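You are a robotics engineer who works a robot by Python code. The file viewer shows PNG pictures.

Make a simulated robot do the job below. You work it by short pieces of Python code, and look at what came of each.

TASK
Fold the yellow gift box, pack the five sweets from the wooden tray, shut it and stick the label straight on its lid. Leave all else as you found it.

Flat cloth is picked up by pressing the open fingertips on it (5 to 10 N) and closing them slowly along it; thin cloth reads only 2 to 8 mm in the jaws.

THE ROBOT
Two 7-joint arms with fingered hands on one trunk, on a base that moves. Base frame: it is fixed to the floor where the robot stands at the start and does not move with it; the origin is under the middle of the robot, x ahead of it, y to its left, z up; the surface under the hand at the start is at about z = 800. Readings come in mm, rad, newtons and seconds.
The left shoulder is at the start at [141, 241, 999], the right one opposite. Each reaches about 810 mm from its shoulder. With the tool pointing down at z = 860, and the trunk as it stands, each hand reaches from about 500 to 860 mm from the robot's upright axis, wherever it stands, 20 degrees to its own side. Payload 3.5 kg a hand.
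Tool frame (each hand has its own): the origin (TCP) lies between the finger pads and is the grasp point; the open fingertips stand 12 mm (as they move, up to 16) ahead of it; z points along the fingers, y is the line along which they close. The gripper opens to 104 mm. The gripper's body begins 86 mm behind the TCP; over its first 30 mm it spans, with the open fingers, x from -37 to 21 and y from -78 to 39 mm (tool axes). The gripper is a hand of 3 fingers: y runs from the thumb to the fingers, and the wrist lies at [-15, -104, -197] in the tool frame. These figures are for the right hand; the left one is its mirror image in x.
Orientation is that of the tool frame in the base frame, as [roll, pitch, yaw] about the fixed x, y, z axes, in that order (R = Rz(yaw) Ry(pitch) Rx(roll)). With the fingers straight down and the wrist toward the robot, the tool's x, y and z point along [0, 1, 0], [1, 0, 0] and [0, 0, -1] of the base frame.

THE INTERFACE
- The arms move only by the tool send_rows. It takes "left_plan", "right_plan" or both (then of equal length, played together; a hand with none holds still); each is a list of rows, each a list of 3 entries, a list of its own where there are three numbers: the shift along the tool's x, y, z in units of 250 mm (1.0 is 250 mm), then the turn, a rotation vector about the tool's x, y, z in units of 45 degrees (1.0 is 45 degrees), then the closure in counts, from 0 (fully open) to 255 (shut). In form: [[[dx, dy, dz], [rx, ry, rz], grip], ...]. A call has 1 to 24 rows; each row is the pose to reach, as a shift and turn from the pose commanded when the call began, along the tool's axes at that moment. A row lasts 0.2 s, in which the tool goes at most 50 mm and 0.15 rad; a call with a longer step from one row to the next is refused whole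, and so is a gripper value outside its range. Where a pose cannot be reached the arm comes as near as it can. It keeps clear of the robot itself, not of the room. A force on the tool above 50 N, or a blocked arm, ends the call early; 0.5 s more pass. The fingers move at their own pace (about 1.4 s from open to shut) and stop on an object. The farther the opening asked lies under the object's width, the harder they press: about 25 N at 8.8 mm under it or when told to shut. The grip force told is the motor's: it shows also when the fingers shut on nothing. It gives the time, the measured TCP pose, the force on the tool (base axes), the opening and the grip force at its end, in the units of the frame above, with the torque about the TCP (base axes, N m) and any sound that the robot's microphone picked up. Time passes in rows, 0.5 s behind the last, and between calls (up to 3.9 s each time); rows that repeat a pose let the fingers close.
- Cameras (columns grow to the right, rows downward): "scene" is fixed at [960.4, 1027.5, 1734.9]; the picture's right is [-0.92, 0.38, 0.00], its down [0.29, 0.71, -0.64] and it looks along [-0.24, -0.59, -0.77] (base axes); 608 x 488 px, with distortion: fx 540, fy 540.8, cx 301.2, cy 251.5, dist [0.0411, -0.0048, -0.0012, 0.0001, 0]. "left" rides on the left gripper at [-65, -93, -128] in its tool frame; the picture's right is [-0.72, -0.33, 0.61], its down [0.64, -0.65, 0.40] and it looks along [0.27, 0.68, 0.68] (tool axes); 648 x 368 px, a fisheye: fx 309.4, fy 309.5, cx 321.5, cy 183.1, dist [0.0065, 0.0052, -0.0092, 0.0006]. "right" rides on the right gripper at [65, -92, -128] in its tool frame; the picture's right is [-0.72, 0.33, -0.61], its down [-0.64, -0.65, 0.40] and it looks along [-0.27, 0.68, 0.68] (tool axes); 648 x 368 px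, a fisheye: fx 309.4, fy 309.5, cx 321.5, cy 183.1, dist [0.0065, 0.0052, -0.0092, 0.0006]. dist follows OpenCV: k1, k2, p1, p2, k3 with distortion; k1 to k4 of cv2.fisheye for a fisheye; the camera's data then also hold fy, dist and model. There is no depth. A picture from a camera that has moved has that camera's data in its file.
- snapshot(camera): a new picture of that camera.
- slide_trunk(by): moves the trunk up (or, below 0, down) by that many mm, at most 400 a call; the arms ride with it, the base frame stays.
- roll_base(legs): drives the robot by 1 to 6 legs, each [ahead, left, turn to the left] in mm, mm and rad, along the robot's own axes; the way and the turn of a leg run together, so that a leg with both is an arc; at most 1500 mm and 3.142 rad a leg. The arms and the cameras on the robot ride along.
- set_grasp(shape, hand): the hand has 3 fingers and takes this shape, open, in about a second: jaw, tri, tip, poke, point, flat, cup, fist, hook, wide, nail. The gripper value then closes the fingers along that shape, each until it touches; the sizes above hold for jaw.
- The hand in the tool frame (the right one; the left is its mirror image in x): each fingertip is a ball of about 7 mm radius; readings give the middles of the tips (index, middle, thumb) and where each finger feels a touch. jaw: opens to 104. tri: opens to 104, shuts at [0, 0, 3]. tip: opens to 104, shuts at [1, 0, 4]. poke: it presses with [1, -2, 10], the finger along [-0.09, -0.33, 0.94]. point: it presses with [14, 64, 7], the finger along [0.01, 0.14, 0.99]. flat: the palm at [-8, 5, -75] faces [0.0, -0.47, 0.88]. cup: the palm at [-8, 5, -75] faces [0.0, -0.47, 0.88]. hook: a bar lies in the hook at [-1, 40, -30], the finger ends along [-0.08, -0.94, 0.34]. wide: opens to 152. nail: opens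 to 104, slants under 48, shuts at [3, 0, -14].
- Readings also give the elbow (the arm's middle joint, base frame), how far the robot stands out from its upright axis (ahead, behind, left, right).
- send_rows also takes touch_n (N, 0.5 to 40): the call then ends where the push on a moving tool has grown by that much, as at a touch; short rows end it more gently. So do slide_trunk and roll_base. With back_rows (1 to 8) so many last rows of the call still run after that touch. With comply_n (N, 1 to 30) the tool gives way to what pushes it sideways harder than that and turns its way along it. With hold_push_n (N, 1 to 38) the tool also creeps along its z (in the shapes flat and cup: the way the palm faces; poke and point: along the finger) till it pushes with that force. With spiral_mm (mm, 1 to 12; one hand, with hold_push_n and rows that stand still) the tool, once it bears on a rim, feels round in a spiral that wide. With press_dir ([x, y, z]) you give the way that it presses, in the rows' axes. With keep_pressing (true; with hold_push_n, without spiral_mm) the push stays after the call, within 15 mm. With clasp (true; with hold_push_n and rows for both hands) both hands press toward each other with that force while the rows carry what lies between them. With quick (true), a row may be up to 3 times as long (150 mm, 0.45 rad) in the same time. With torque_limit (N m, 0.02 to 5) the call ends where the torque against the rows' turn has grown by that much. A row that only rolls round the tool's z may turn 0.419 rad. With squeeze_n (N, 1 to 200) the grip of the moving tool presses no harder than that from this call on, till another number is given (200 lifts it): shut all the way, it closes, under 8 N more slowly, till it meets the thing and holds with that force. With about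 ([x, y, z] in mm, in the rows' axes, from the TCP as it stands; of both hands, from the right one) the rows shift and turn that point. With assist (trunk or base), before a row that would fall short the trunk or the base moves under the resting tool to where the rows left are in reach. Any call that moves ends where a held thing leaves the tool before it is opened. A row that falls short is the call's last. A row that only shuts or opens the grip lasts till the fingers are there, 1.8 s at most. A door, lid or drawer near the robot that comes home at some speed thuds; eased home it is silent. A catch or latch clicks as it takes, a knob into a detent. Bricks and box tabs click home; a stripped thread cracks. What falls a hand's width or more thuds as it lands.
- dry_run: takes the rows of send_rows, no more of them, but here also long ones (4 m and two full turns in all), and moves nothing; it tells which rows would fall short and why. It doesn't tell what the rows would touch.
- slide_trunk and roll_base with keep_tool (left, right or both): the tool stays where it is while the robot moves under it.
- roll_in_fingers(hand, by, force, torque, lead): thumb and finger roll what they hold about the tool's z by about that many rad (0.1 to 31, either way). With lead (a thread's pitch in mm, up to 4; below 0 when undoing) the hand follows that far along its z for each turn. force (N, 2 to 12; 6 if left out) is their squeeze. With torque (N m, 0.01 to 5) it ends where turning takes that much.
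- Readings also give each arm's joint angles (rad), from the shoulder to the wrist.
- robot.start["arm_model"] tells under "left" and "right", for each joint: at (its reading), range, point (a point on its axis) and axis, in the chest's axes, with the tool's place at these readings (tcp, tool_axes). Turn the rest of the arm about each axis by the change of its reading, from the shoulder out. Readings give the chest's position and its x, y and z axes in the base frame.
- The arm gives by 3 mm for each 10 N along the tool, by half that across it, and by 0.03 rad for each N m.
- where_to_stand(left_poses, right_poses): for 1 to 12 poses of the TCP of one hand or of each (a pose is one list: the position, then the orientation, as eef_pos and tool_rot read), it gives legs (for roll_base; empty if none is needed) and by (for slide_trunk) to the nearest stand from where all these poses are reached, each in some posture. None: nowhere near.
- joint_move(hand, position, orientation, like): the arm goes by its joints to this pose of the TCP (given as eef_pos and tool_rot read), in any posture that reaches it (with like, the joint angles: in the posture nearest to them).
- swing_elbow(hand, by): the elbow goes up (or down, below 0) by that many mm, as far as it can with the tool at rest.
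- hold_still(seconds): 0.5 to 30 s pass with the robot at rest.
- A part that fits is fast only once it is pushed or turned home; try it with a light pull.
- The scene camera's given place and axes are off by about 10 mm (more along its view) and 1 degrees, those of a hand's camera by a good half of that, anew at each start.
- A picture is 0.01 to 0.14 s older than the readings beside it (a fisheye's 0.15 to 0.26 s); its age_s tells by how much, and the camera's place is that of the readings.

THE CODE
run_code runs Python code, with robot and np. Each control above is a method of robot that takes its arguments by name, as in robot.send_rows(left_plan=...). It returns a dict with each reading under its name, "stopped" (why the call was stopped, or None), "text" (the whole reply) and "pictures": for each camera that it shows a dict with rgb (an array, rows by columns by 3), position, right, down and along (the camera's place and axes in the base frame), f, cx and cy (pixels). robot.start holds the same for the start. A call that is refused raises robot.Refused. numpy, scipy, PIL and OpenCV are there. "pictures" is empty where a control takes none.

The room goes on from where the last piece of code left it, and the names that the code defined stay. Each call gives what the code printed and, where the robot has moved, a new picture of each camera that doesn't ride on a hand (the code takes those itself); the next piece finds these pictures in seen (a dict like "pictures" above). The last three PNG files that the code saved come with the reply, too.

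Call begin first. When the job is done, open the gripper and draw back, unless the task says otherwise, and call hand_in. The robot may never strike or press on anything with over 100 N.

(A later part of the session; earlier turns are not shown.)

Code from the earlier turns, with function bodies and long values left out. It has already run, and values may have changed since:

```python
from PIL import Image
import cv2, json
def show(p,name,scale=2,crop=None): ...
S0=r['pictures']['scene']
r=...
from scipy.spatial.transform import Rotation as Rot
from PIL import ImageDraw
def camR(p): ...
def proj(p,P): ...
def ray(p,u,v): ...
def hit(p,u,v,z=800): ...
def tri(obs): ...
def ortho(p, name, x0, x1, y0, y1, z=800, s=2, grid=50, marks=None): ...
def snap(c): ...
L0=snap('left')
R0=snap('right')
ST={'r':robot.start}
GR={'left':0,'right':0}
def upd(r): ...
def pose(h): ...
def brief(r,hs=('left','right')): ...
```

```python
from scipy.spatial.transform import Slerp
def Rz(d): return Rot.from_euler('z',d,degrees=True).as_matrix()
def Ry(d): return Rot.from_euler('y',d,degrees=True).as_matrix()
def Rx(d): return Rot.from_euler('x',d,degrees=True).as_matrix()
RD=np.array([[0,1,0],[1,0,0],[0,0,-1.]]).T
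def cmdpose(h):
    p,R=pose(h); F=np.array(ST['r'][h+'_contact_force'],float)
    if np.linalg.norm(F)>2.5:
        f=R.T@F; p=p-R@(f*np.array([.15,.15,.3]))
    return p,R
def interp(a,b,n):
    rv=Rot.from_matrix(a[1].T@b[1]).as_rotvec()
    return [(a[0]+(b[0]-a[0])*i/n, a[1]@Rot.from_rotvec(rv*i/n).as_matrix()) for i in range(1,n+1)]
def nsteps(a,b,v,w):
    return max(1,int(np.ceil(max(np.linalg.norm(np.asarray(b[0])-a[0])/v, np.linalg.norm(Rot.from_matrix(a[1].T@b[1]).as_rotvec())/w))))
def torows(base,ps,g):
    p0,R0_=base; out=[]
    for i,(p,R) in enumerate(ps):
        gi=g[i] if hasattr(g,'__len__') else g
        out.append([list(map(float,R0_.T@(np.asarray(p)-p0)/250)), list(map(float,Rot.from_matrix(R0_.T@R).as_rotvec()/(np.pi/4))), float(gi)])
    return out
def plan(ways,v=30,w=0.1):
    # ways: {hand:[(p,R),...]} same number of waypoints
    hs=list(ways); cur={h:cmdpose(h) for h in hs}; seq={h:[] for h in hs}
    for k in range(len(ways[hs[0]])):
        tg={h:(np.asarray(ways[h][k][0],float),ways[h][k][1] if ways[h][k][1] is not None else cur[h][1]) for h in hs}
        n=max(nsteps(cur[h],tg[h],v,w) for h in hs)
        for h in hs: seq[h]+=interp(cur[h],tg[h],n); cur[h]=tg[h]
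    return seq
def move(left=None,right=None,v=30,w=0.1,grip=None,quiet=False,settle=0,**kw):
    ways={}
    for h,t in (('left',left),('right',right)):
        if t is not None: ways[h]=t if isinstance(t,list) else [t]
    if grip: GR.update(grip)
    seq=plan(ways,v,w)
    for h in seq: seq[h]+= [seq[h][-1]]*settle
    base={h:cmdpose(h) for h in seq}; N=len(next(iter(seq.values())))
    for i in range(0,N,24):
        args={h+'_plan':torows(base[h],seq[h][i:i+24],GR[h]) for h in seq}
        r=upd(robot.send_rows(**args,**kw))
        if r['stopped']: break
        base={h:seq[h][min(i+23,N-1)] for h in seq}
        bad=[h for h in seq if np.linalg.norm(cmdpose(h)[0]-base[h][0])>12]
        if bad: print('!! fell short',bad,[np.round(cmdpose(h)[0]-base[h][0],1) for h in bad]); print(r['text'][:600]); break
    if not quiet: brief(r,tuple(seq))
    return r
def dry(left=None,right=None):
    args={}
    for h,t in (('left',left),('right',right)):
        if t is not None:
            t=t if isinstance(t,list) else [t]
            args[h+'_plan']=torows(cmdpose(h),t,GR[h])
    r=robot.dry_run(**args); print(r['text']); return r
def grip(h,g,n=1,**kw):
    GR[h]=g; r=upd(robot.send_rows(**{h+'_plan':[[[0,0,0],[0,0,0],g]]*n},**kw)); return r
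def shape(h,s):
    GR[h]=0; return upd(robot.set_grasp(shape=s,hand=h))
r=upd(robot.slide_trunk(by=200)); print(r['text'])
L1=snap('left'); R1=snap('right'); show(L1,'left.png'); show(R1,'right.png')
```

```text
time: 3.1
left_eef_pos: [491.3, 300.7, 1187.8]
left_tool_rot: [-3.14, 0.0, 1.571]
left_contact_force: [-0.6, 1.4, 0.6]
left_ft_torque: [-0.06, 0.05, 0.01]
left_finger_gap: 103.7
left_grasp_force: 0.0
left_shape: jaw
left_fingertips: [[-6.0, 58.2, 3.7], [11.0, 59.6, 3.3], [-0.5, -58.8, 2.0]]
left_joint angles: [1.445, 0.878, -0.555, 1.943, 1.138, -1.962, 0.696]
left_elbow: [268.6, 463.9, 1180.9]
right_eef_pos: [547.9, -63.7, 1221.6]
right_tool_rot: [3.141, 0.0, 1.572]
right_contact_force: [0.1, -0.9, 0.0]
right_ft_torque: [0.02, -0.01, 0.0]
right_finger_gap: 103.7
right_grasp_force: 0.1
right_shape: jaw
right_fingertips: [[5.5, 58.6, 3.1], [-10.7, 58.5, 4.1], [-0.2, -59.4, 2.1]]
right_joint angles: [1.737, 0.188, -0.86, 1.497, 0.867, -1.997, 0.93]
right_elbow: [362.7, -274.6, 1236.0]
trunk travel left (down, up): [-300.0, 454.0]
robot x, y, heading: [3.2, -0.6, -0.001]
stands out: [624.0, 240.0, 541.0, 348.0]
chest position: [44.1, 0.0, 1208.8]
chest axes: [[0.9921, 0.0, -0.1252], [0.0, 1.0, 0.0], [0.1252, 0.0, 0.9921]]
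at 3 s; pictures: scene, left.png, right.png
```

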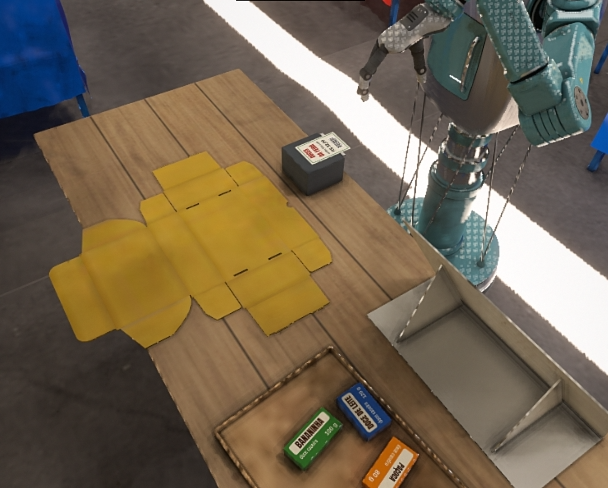

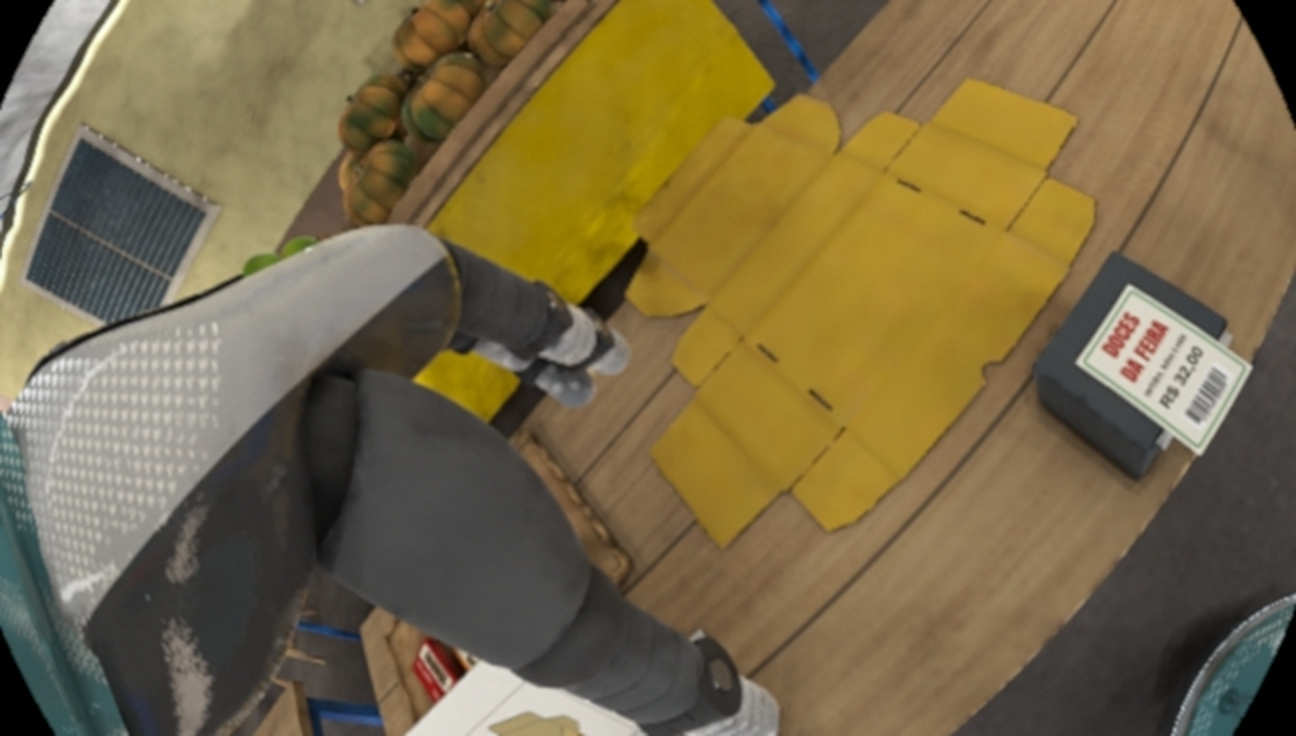

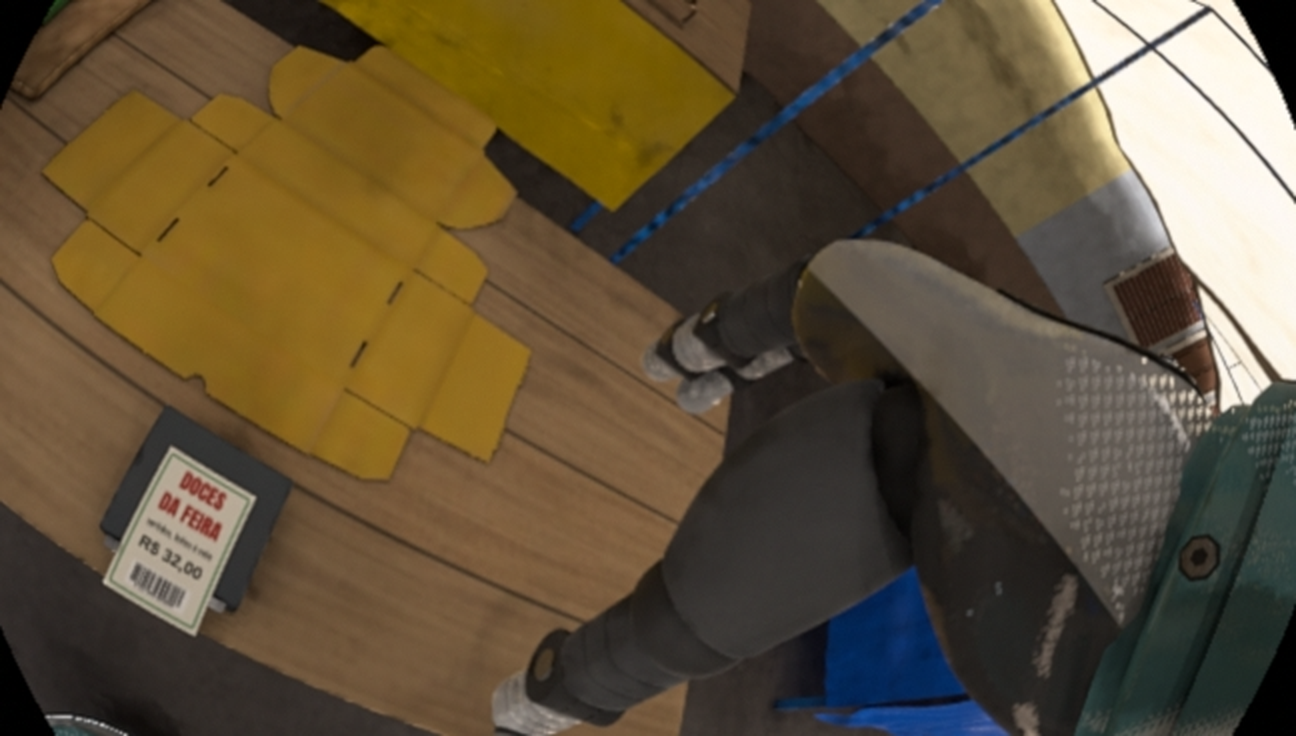

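```python
from scipy.optimize import least_squares
AM=robot.start['arm_model']
def rod(a,t):
    K=np.array([[0,-a[2],a[1]],[a[2],0,-a[0]],[-a[1],a[0],0]]); return np.eye(3)+np.sin(t)*K+(1-np.cos(t))*K@K
_AX={h:[np.array(a)/np.linalg.norm(a) for a in AM[h]['axis']] for h in AM}
def chest():
    r=ST['r']; return np.array(r['chest position'],float), np.array(r['chest axes'],float).T
def fk(h,q,ch=None):
    m=AM[h]; cp,cR=ch or chest(); R=cR.copy(); t=cp.copy(); pts=[]
    for i in range(7):
        pt=np.array(m['point'][i]); pts.append(R@pt+t)
        Ri=rod(_AX[h][i],q[i]-m['at'][i]); t=t+R@(pt-Ri@pt); R=R@Ri
    return R@np.array(m['tcp'])+t, R@np.array(m['tool_axes']).T, pts
for h in AM:
    p,R,pts=fk(h,ST['r'][h+'_joint angles']); print(p,pose(h)[0],pts[3],ST['r'][h+'_elbow'])
def ik(h,p,R,q0=None,ch=None,reg=1.0):
    rg=np.array(AM[h]['range']); q0=np.clip(np.array(q0 if q0 is not None else ST['r'][h+'_joint angles']),rg[:,0]+.011,rg[:,1]-.011)
    def f(q):
        a,b,_=fk(h,q,ch); return np.r_[a-p,200*Rot.from_matrix(b.T@R).as_rotvec(),reg*(q-q0)]
    s=least_squares(f,q0,bounds=(rg[:,0]+.01,rg[:,1]-.01),max_nfev=60)
    e=f(s.x); return s.x,np.linalg.norm(e[:3]),np.degrees(np.linalg.norm(e[3:6])/200)
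dry(left=(np.array([400,480,1200.]),Rz(70)@RD))
dry(left=(np.array([300,520,1200.]),Rz(70)@RD))
dry(left=(np.array([350,620,1180.]),Rz(60)@RD))
```

```text
[ 489.2  299.9 1188.5] [ 491.3  300.7 1187.8] [ 267.9  463.  1179.1] [268.6, 463.9, 1180.9]
[ 547.3  -64.1 1223.1] [ 547.9  -63.7 1221.6] [ 363.3 -275.5 1237.3] [362.7, -274.6, 1236.0]
every row is in reach
left fingertips at the last pose, as now bent (base frame): [[424.0, 532.0, 1196.0], [408.0, 538.0, 1195.0], [378.0, 424.0, 1197.0]]
left hand would fall short: row 1 (row 1: joint 6 at its end (1 is at the shoulder); short by 90.0 mm and 0.384 rad; another posture of the arm reaches the last pose; with assist the robot looks for a place from which the rows are in reach)
left fingertips at the last pose, as now bent (base frame): [[324.0, 572.0, 1196.0], [308.0, 578.0, 1195.0], [278.0, 464.0, 1197.0]]
every row is in reach
left fingertips at the last pose, as now bent (base frame): [[383.0, 666.0, 1176.0], [369.0, 676.0, 1175.0], [319.0, 568.0, 1177.0]]
at 3 s; pictures: scene
```

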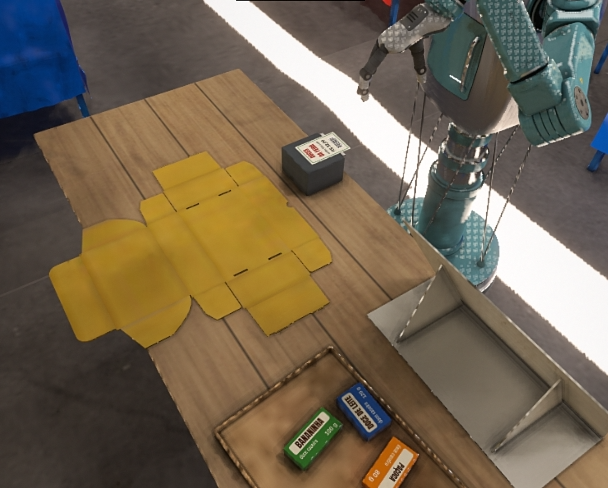

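```python
print(hit(S0,590,168,0),hit(S0,597,72,0),hit(S0,85,115,0))
r=upd(robot.roll_base(legs=[[-330,0,0]])); brief(r); print(r['robot x, y, heading'])
dry(left=(np.array([130,680,1120.]),Rz(50)@RD))
```

```text
[-1034.7  -250.8     0. ] [-1614.4  -871.7     0. ] [ 1106.7 -1575.1     0. ]
t=5.6 stopped=None
 l p=[ 157.   301.  1187.4] rpy=[-179.9   -0.1   90.3] F=[-0.5, 0.8, 0.3] T=[0.02, -0.01, 0.0] gap=103.7 gf=0.2
 r p=[ 217.3  -62.5 1221.8] rpy=[-179.9    0.    90.1] F=[0.3, -0.4, -0.5] T=[0.0, -0.02, 0.04] gap=103.7 gf=0.2
[-329.6, 1.7, 0.007]
every row is in reach
left fingertips at the last pose, as now bent (base frame): [[173.0, 721.0, 1117.0], [161.0, 733.0, 1116.0], [93.0, 635.0, 1118.0]]
at 6 s; pictures: scene
```

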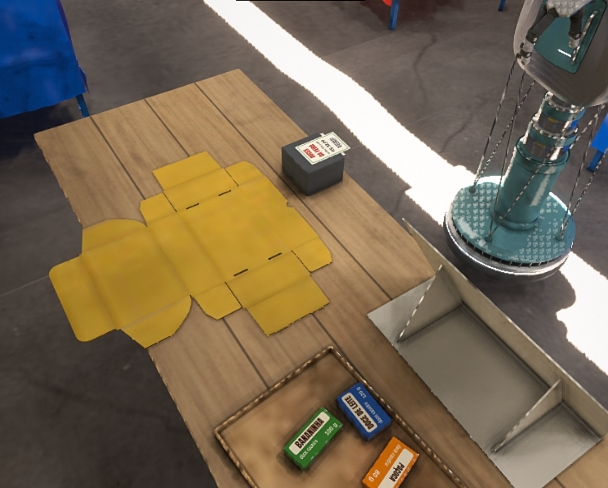

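```python
move(left=(np.array([130,680,1120.]),Rz(50)@RD),v=40)
robot.hold_still(seconds=0.5)
L2=snap('left'); show(L2,'left.png',2.5)
```

```text
t=8.0 stopped=None
 l p=[ 131.9  679.3 1118.2] rpy=[-179.9    0.1  139.7] F=[-0.4, 0.0, -0.1] T=[-0.03, 0.01, 0.02] gap=103.7 gf=0.0
  left joints allow a turn about the tool's z of: [1.047, -1.222]
at 8 s; pictures: scene, left.png
```

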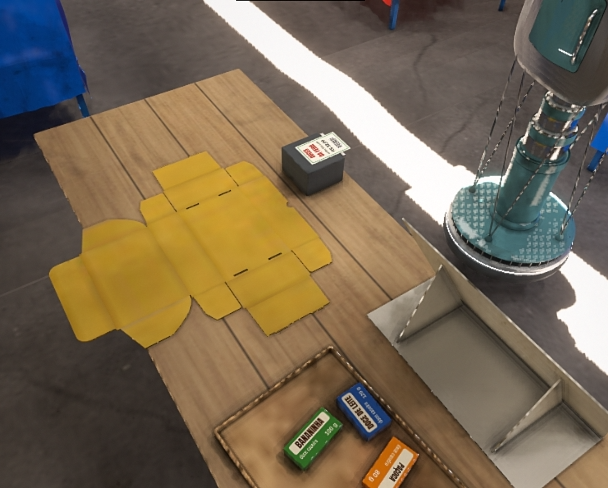

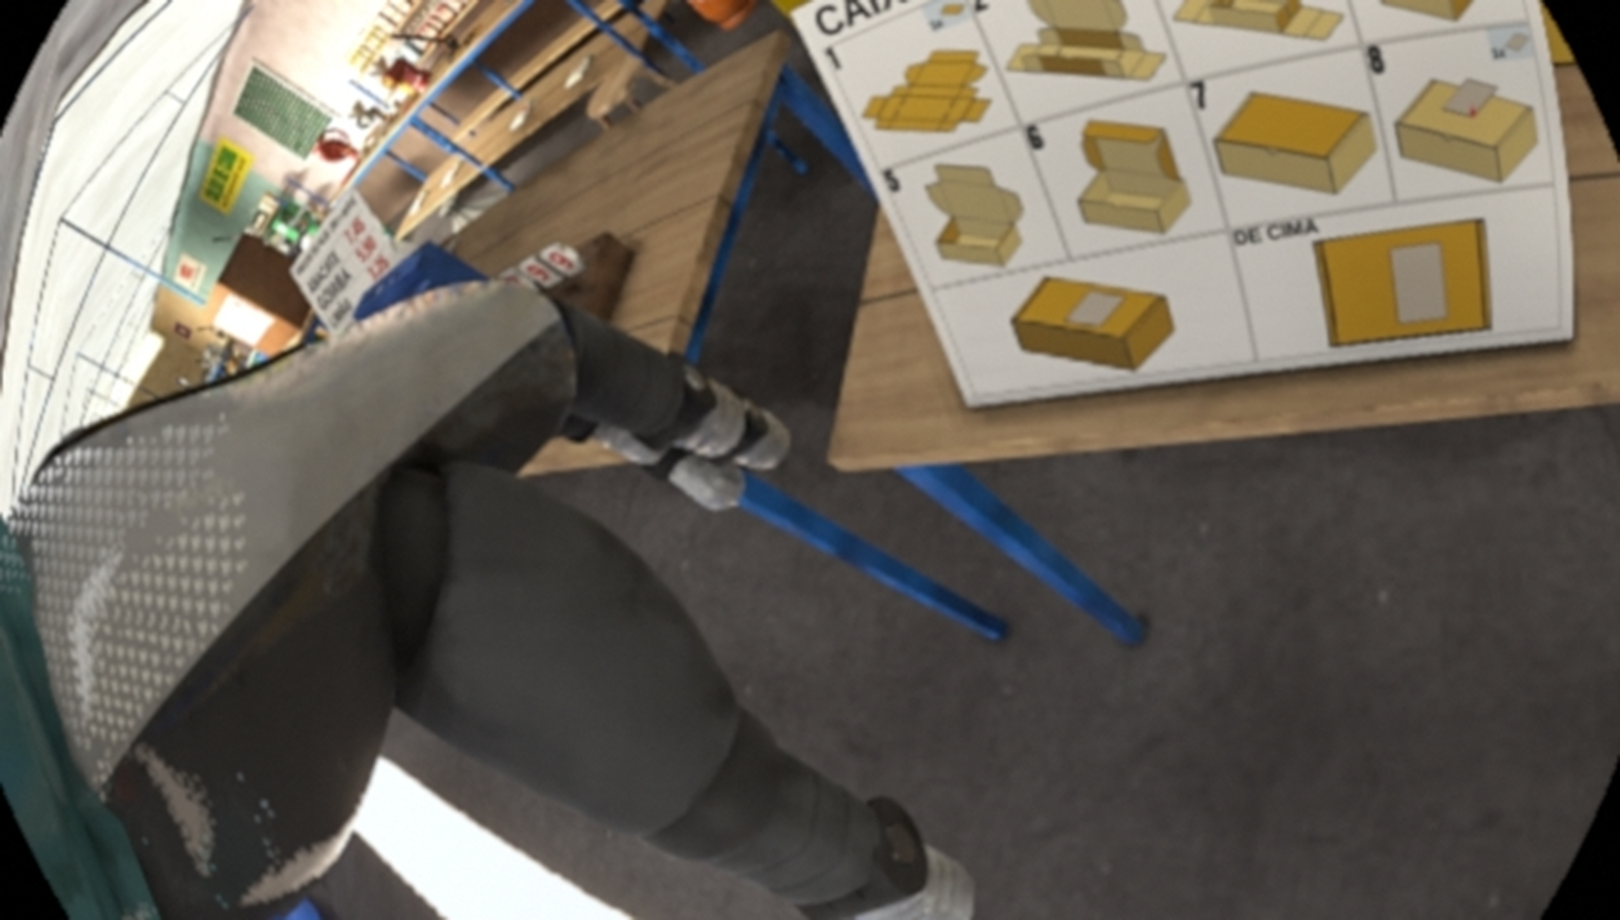

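```python
print(hit(L2,968/2.5,406/2.5),hit(L2,1572/2.5,340/2.5),hit(L2,835/2.5,465/2.5))
Rt=Rz(10)@Ry(-32)@Rz(40)@RD
dry(left=(np.array([170,770,1040.]),Rt))
move(left=(np.array([170,770,1040.]),Rt),v=30)
robot.hold_still(seconds=0.5)
L3=snap('left'); show(L3,'left.png',2.5); print(L3['position'])
```

```text
[334.1 881.6 800. ] [409.9 456.  800. ] [274.1 989.9 800. ]
every row is in reach
left fingertips at the last pose, as now bent (base frame): [[205.0, 811.0, 1065.0], [195.0, 823.0, 1058.0], [139.0, 728.0, 1016.0]]
t=10.1 stopped=None
 l p=[ 169.6  770.1 1040.5] rpy=[154.5  20.1 135.6] F=[0.5, 0.1, -0.5] T=[0.03, 0.01, -0.04] gap=103.7 gf=0.0
  left joints allow a turn about the tool's z of: [0.0, -1.396]
[  98.5  647.7 1136.3]
at 11 s; pictures: scene, left.png
```

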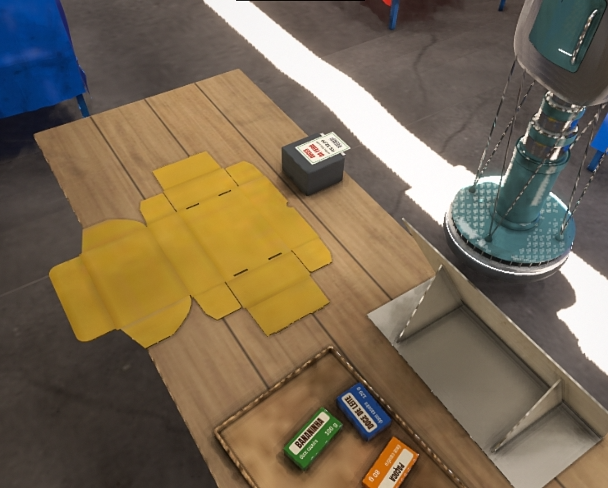

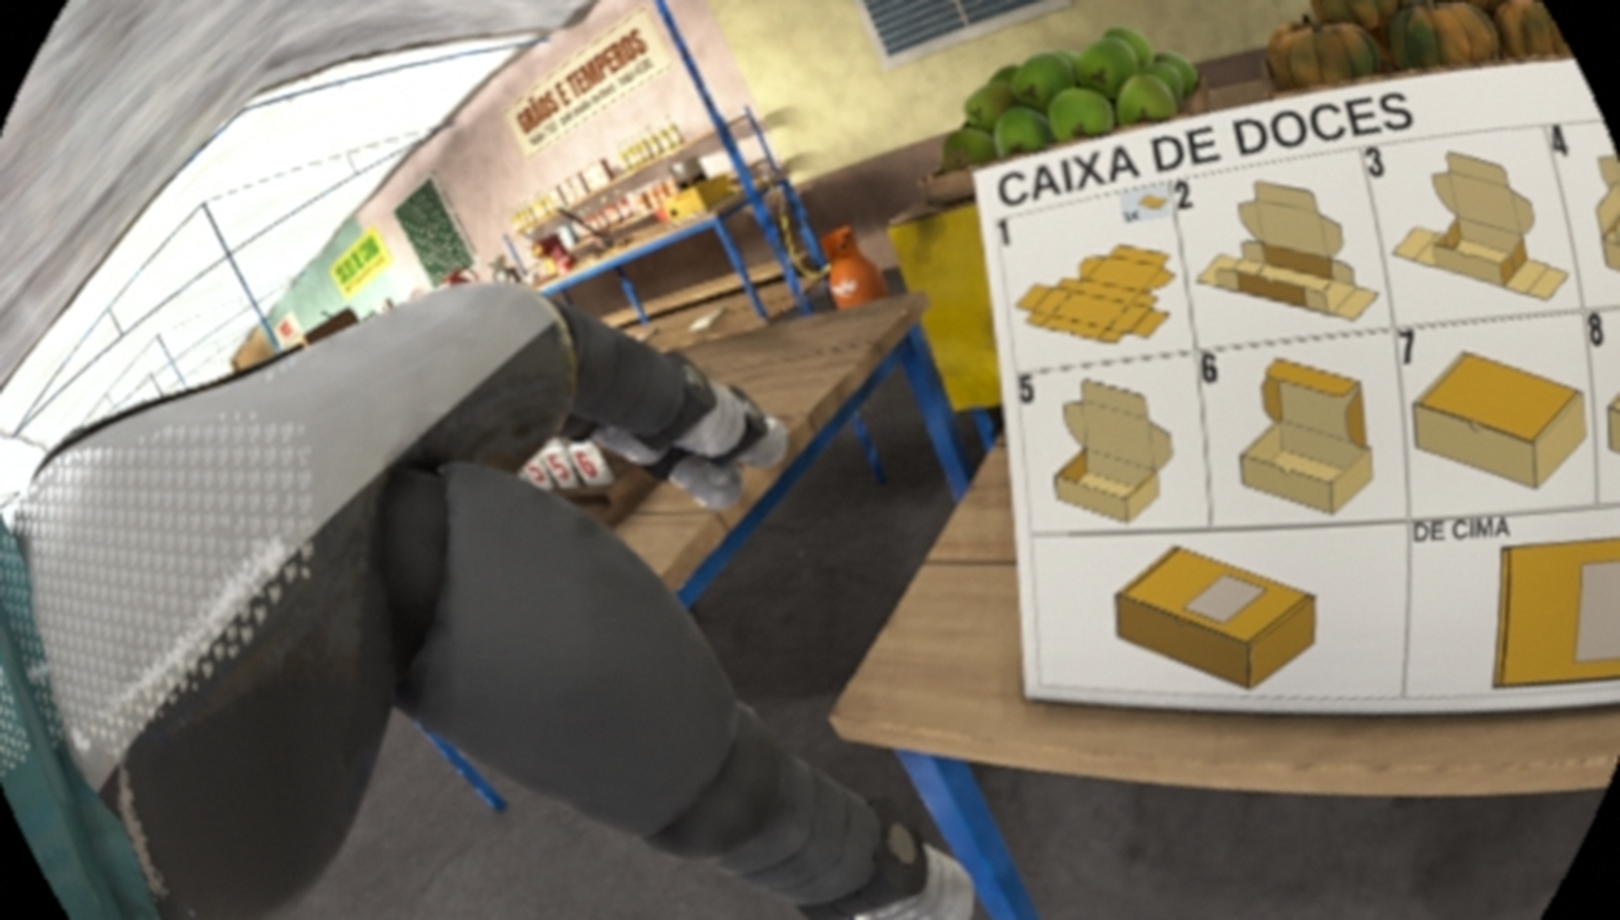

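```python
Rt=Rz(-12)@Ry(-28)@Rz(40)@RD
move(left=(np.array([250,690,1020.]),Rt),v=30)
robot.hold_still(seconds=0.5)
L4=snap('left'); show(L4,'left.png',2.5); print(L4['position'])
print(tri([(L2,792/2.5,12/2.5),(L3,975/2.5,170/2.5)]), tri([(L2,968/2.5,406/2.5),(L3,1025/2.5,697/2.5)]))
```

```text
t=12.4 stopped=None
 l p=[ 248.5  691.6 1021. ] rpy=[158.1  17.4 114.5] F=[-0.2, -0.5, 0.9] T=[0.0, -0.01, 0.0] gap=103.7 gf=0.1
  left joints allow a turn about the tool's z of: [0.0, 0.0]
[ 141.9  603.4 1120.9]
(array([ 486.2,  909. , 1067.1]), [0.2154831269842857, 0.2154831269845235]) (array([344.9, 896.7, 776.3]), [1.2987234202158262, 1.2987234202158175])
at 13 s; pictures: scene, left.png
```

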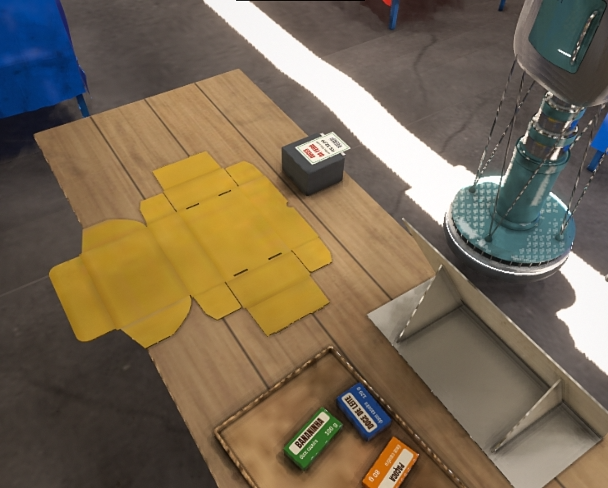

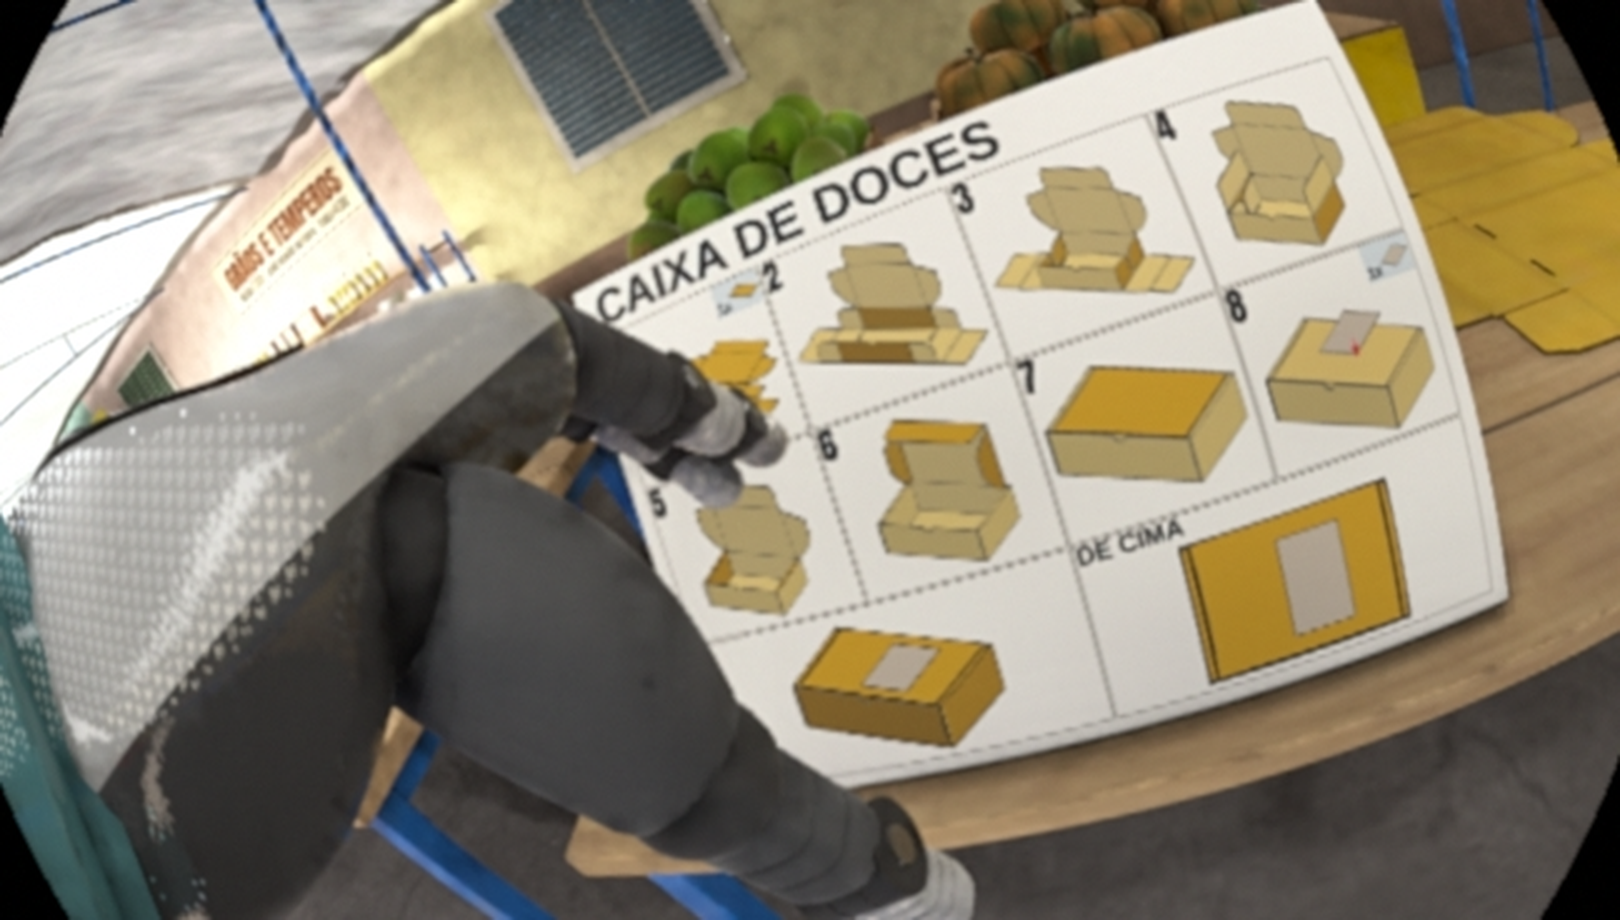

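```python
def planeview(p,name,O,ex,ey,W,H,s=3):
    a=np.arange(0,W,1/s); b=np.arange(0,H,1/s); A,B=np.meshgrid(a,b)
    P=O+A[...,None]*ex+B[...,None]*ey; uv=proj(p,P).astype(np.float32)
    im=cv2.remap(np.asarray(p['rgb']).astype(np.uint8),uv[...,0],uv[...,1],cv2.INTER_CUBIC)
    if name: Image.fromarray(im).save(name)
    return im
TL=tri([(L3,975/2.5,170/2.5),(L4,572/2.5,292/2.5),(L2,792/2.5,12/2.5)]); BR=tri([(L2,1572/2.5,340/2.5),(L4,1507/2.5,598/2.5)]); BL=tri([(L2,968/2.5,406/2.5),(L3,1025/2.5,697/2.5)])
TR=tri([(L4,1312/2.5,0),(S0,404,218)])
print(TL,TR,BL,BR)
ex=(BR[0]-BL[0]); W=np.linalg.norm(ex); ex/=W; ey=BL[0]-TL[0]; ey-=ex*(ey@ex); H=np.linalg.norm(ey); ey/=H
planeview(L4,'a.png',BL[0]-ey*H-15*ex-15*ey,ex,ey,W+30,H+30,3.2)
planeview(L2,'b.png',BL[0]-ey*H-15*ex-15*ey,ex,ey,W+30,H+30,3.2)
```

```text
(array([ 476.3,  904.2, 1069.9]), [2.0939007847574027, 4.674496017985432, 3.2436645048985517]) (array([ 552.7,  496.9, 1059.5]), [10.325669377086854, 10.325669377086774]) (array([344.9, 896.7, 776.3]), [1.2987234202158262, 1.2987234202158175]) (array([426.6, 449. , 773.2]), [0.5597874580287697, 0.5597874580288567])
at 13 s; pictures: a.png, b.png
```

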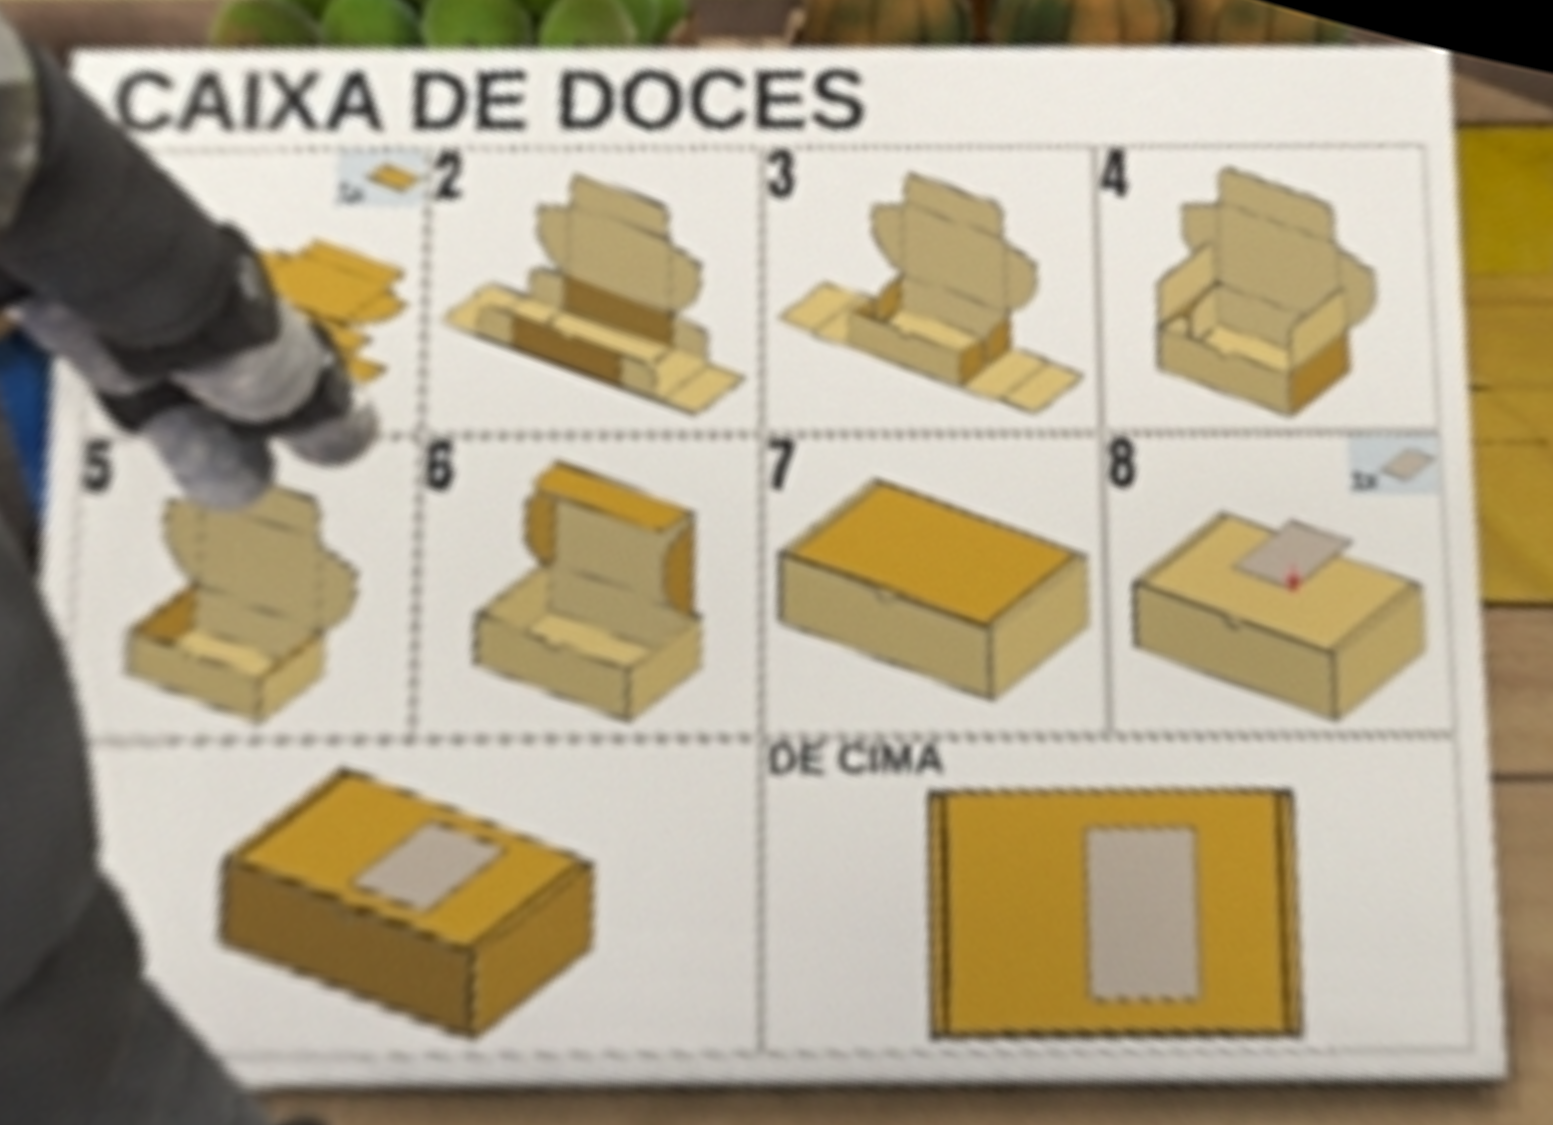

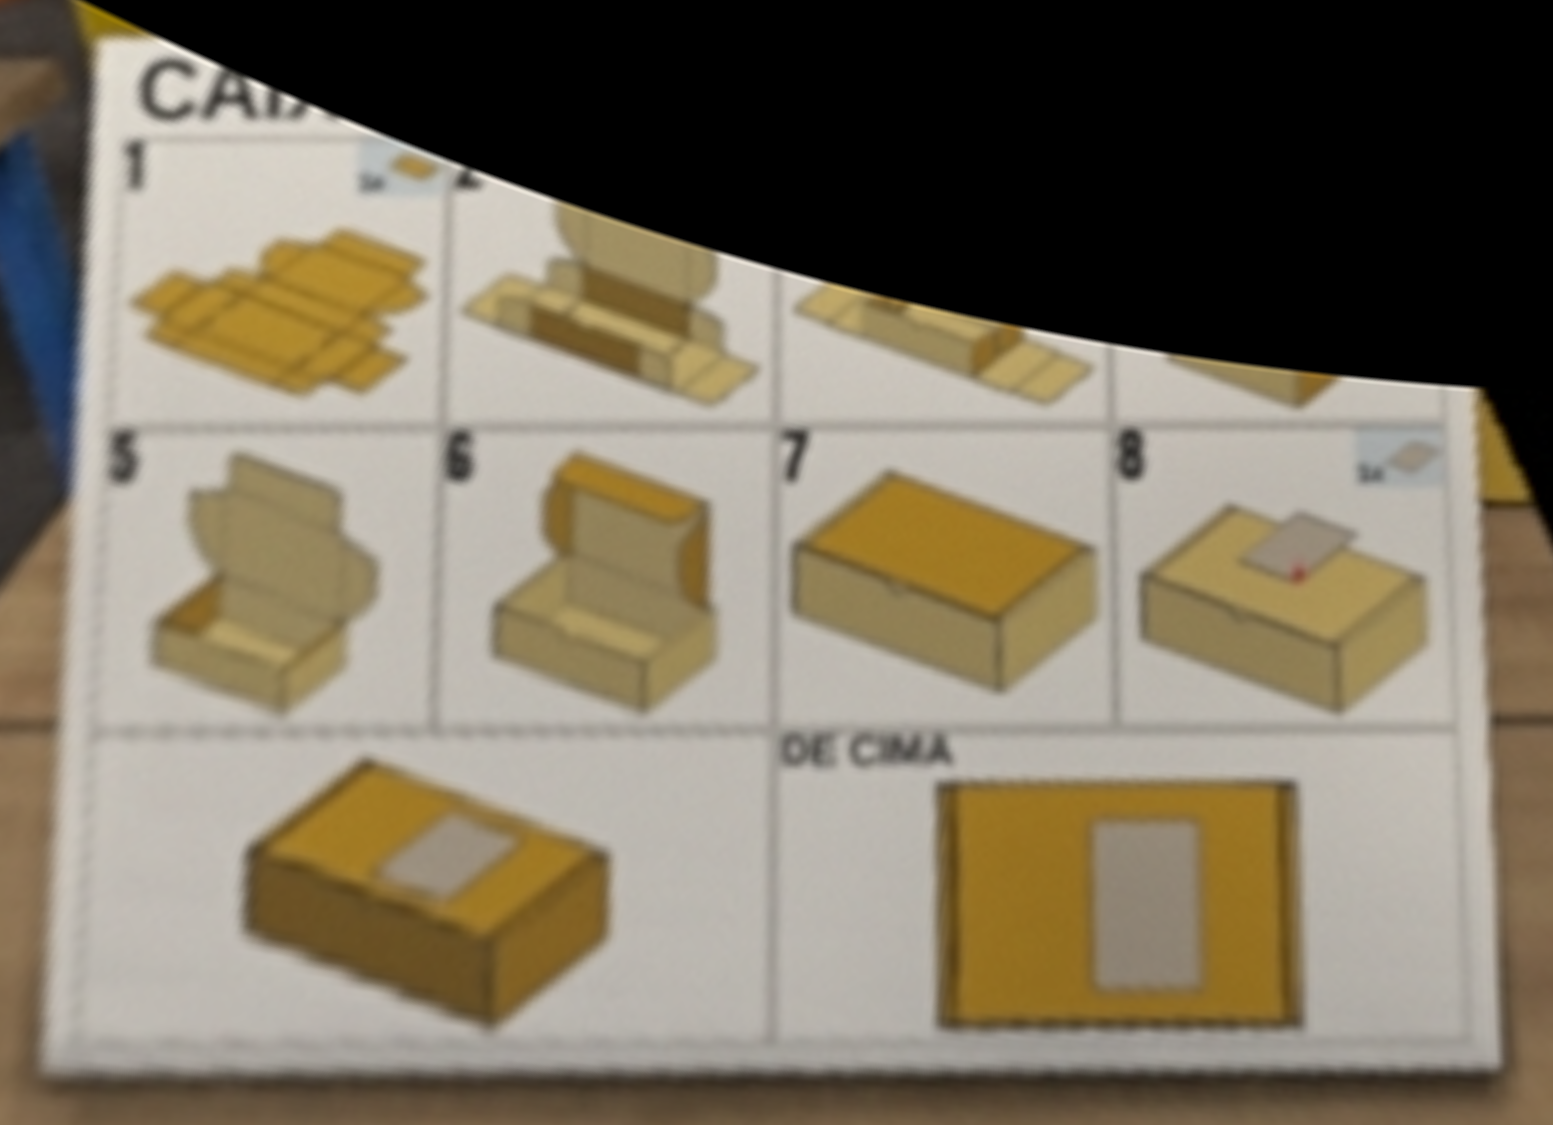

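```python
move(left=[(np.array([170,680,1150.]),Rz(40)@RD),(np.array([250,640,1260.]),Rz(40)@RD)],v=35)
robot.hold_still(seconds=0.5)
L5=snap('left'); show(L5,'left.png',2.5); print(L5['position'])
for uv in [(35,133),(240,69),(150,350),(215,488)]: print(hit(S0,*uv))
```

```text
!! fell short ['left'] [array([-19.5,   9.7, -27.7])]
time: 15.6
left_eef_pos: [230.5, 649.7, 1232.3]
left_tool_rot: [3.14, 0.005, 2.273]
left_contact_force: [0.2, 1.0, -0.1]
left_ft_torque: [-0.04, -0.02, 0.01]
left_finger_gap: 103.7
left_grasp_force: 0.0
left_shape: jaw
left_fingertips: [[-6.0, 58.2, 3.7], [11.0, 59.6, 3.3], [-0.5, -58.8, 2.0]]
left_joint angles: [2.143, 0.717, -1.018, 0.173, 0.73, -1.384, 0.051]
left_elbow: [-53.8, 421.0, 1325.3]
left hand out of reach, approached as far as the arm can: row 10 (row 10: the arm is stretched; short by 6.0 mm and 0.0 rad)
right_eef_pos: [217.0, -62.3, 1222.1]
right_tool_rot: [-3.139, 0.002, 1.573
t=15.6 stopped=None
 l p=[ 230.5  649.7 1232.3] rpy=[179.9   0.3 130.2] F=[0.2, 1.0, -0.1] T=[-0.04, -0.02, 0.01] gap=103.7 gf=0.0
  left hand out of reach, approached as far as the arm can: row 10 (row 10: the arm is stretched; short by 6.0 mm and 0.0 rad)
  left joints allow a turn about the tool's z of: [0.0, -0.175]
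[ 201.   539.2 1361.4]
[1174.8 -343.1  800. ]
[ 564.4 -433.2  800. ]
[1033.2  431.1  800. ]
[988.8 724.5 800. ]
at 16 s; pictures: scene, left.png
```

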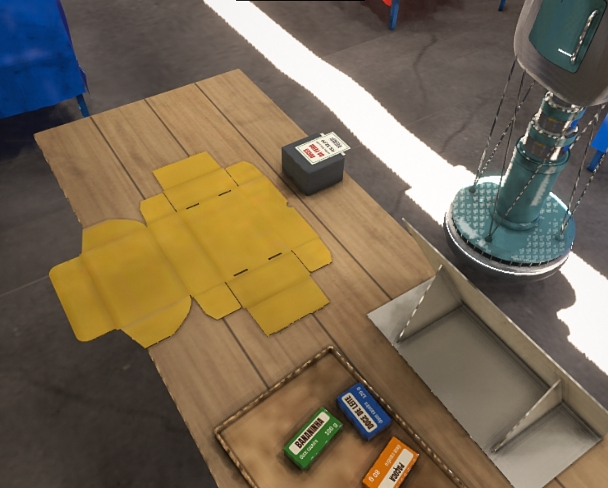

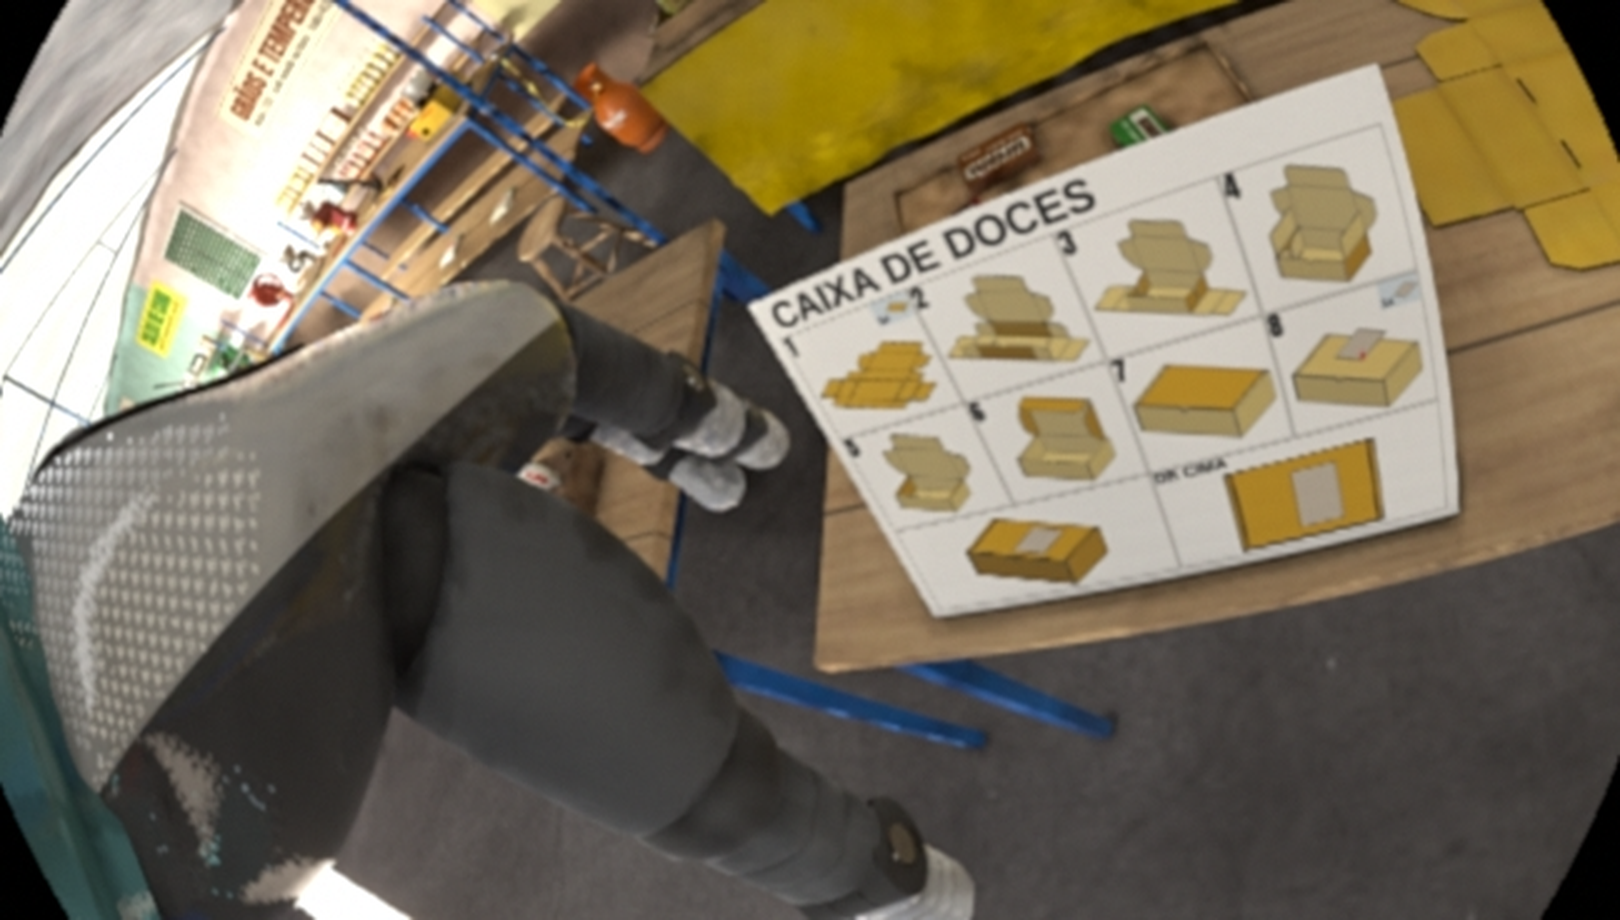

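```python
move(left=[(np.array([170,450,1190.]),Rz(15)@RD),(np.array([200,230,1190.]),Rz(0)@RD)],v=40)
def basepose(): return np.array(ST['r']['robot x, y, heading'],float)
def goto(x,y,hd,**kw):
    b=basepose(); d=np.array([x-b[0],y-b[1]]); c,s=np.cos(b[2]),np.sin(b[2])
    legs=[]
    if abs(hd-b[2])>0.004: legs.append([0,0,float(hd-b[2])]); c,s=np.cos(hd),np.sin(hd)
    legs.append([float(c*d[0]+s*d[1]),float(-s*d[0]+c*d[1]),0])
    r=upd(robot.roll_base(legs=legs,**kw)); print(r['robot x, y, heading'],r['stopped']); return r
goto(-200,-190,0.18); r=goto(110,-140,0.18); brief(r)
robot.hold_still(seconds=0.5)
L6=snap('left'); R6=snap('right'); show(L6,'left.png',2.5); show(R6,'right.png',2.5)
```

```text
t=19.3 stopped=None
 l p=[ 199.3  228.8 1187.3] rpy=[-180.    -0.7   90.2] F=[-0.6, 0.3, -1.0] T=[-0.01, -0.01, -0.01] gap=103.7 gf=0.0
  left joints allow a turn about the tool's z of: [1.92, -2.094]
[-202.0, -190.9, 0.177] None
[111.4, -143.0, 0.175] None
t=24.4 stopped=None
 l p=[ 591.9  174.1 1188.3] rpy=[180.   -0.6  99.9] F=[0.6, 0.2, -0.7] T=[-0.01, -0.01, 0.01] gap=103.7 gf=0.0
 r p=[ 659.1 -108.6 1221.3] rpy=[-179.9    0.   100. ] F=[-0.2, -0.5, -0.4] T=[0.0, 0.01, -0.02] gap=103.7 gf=0.1
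at 25 s; pictures: scene, left.png, right.png
```

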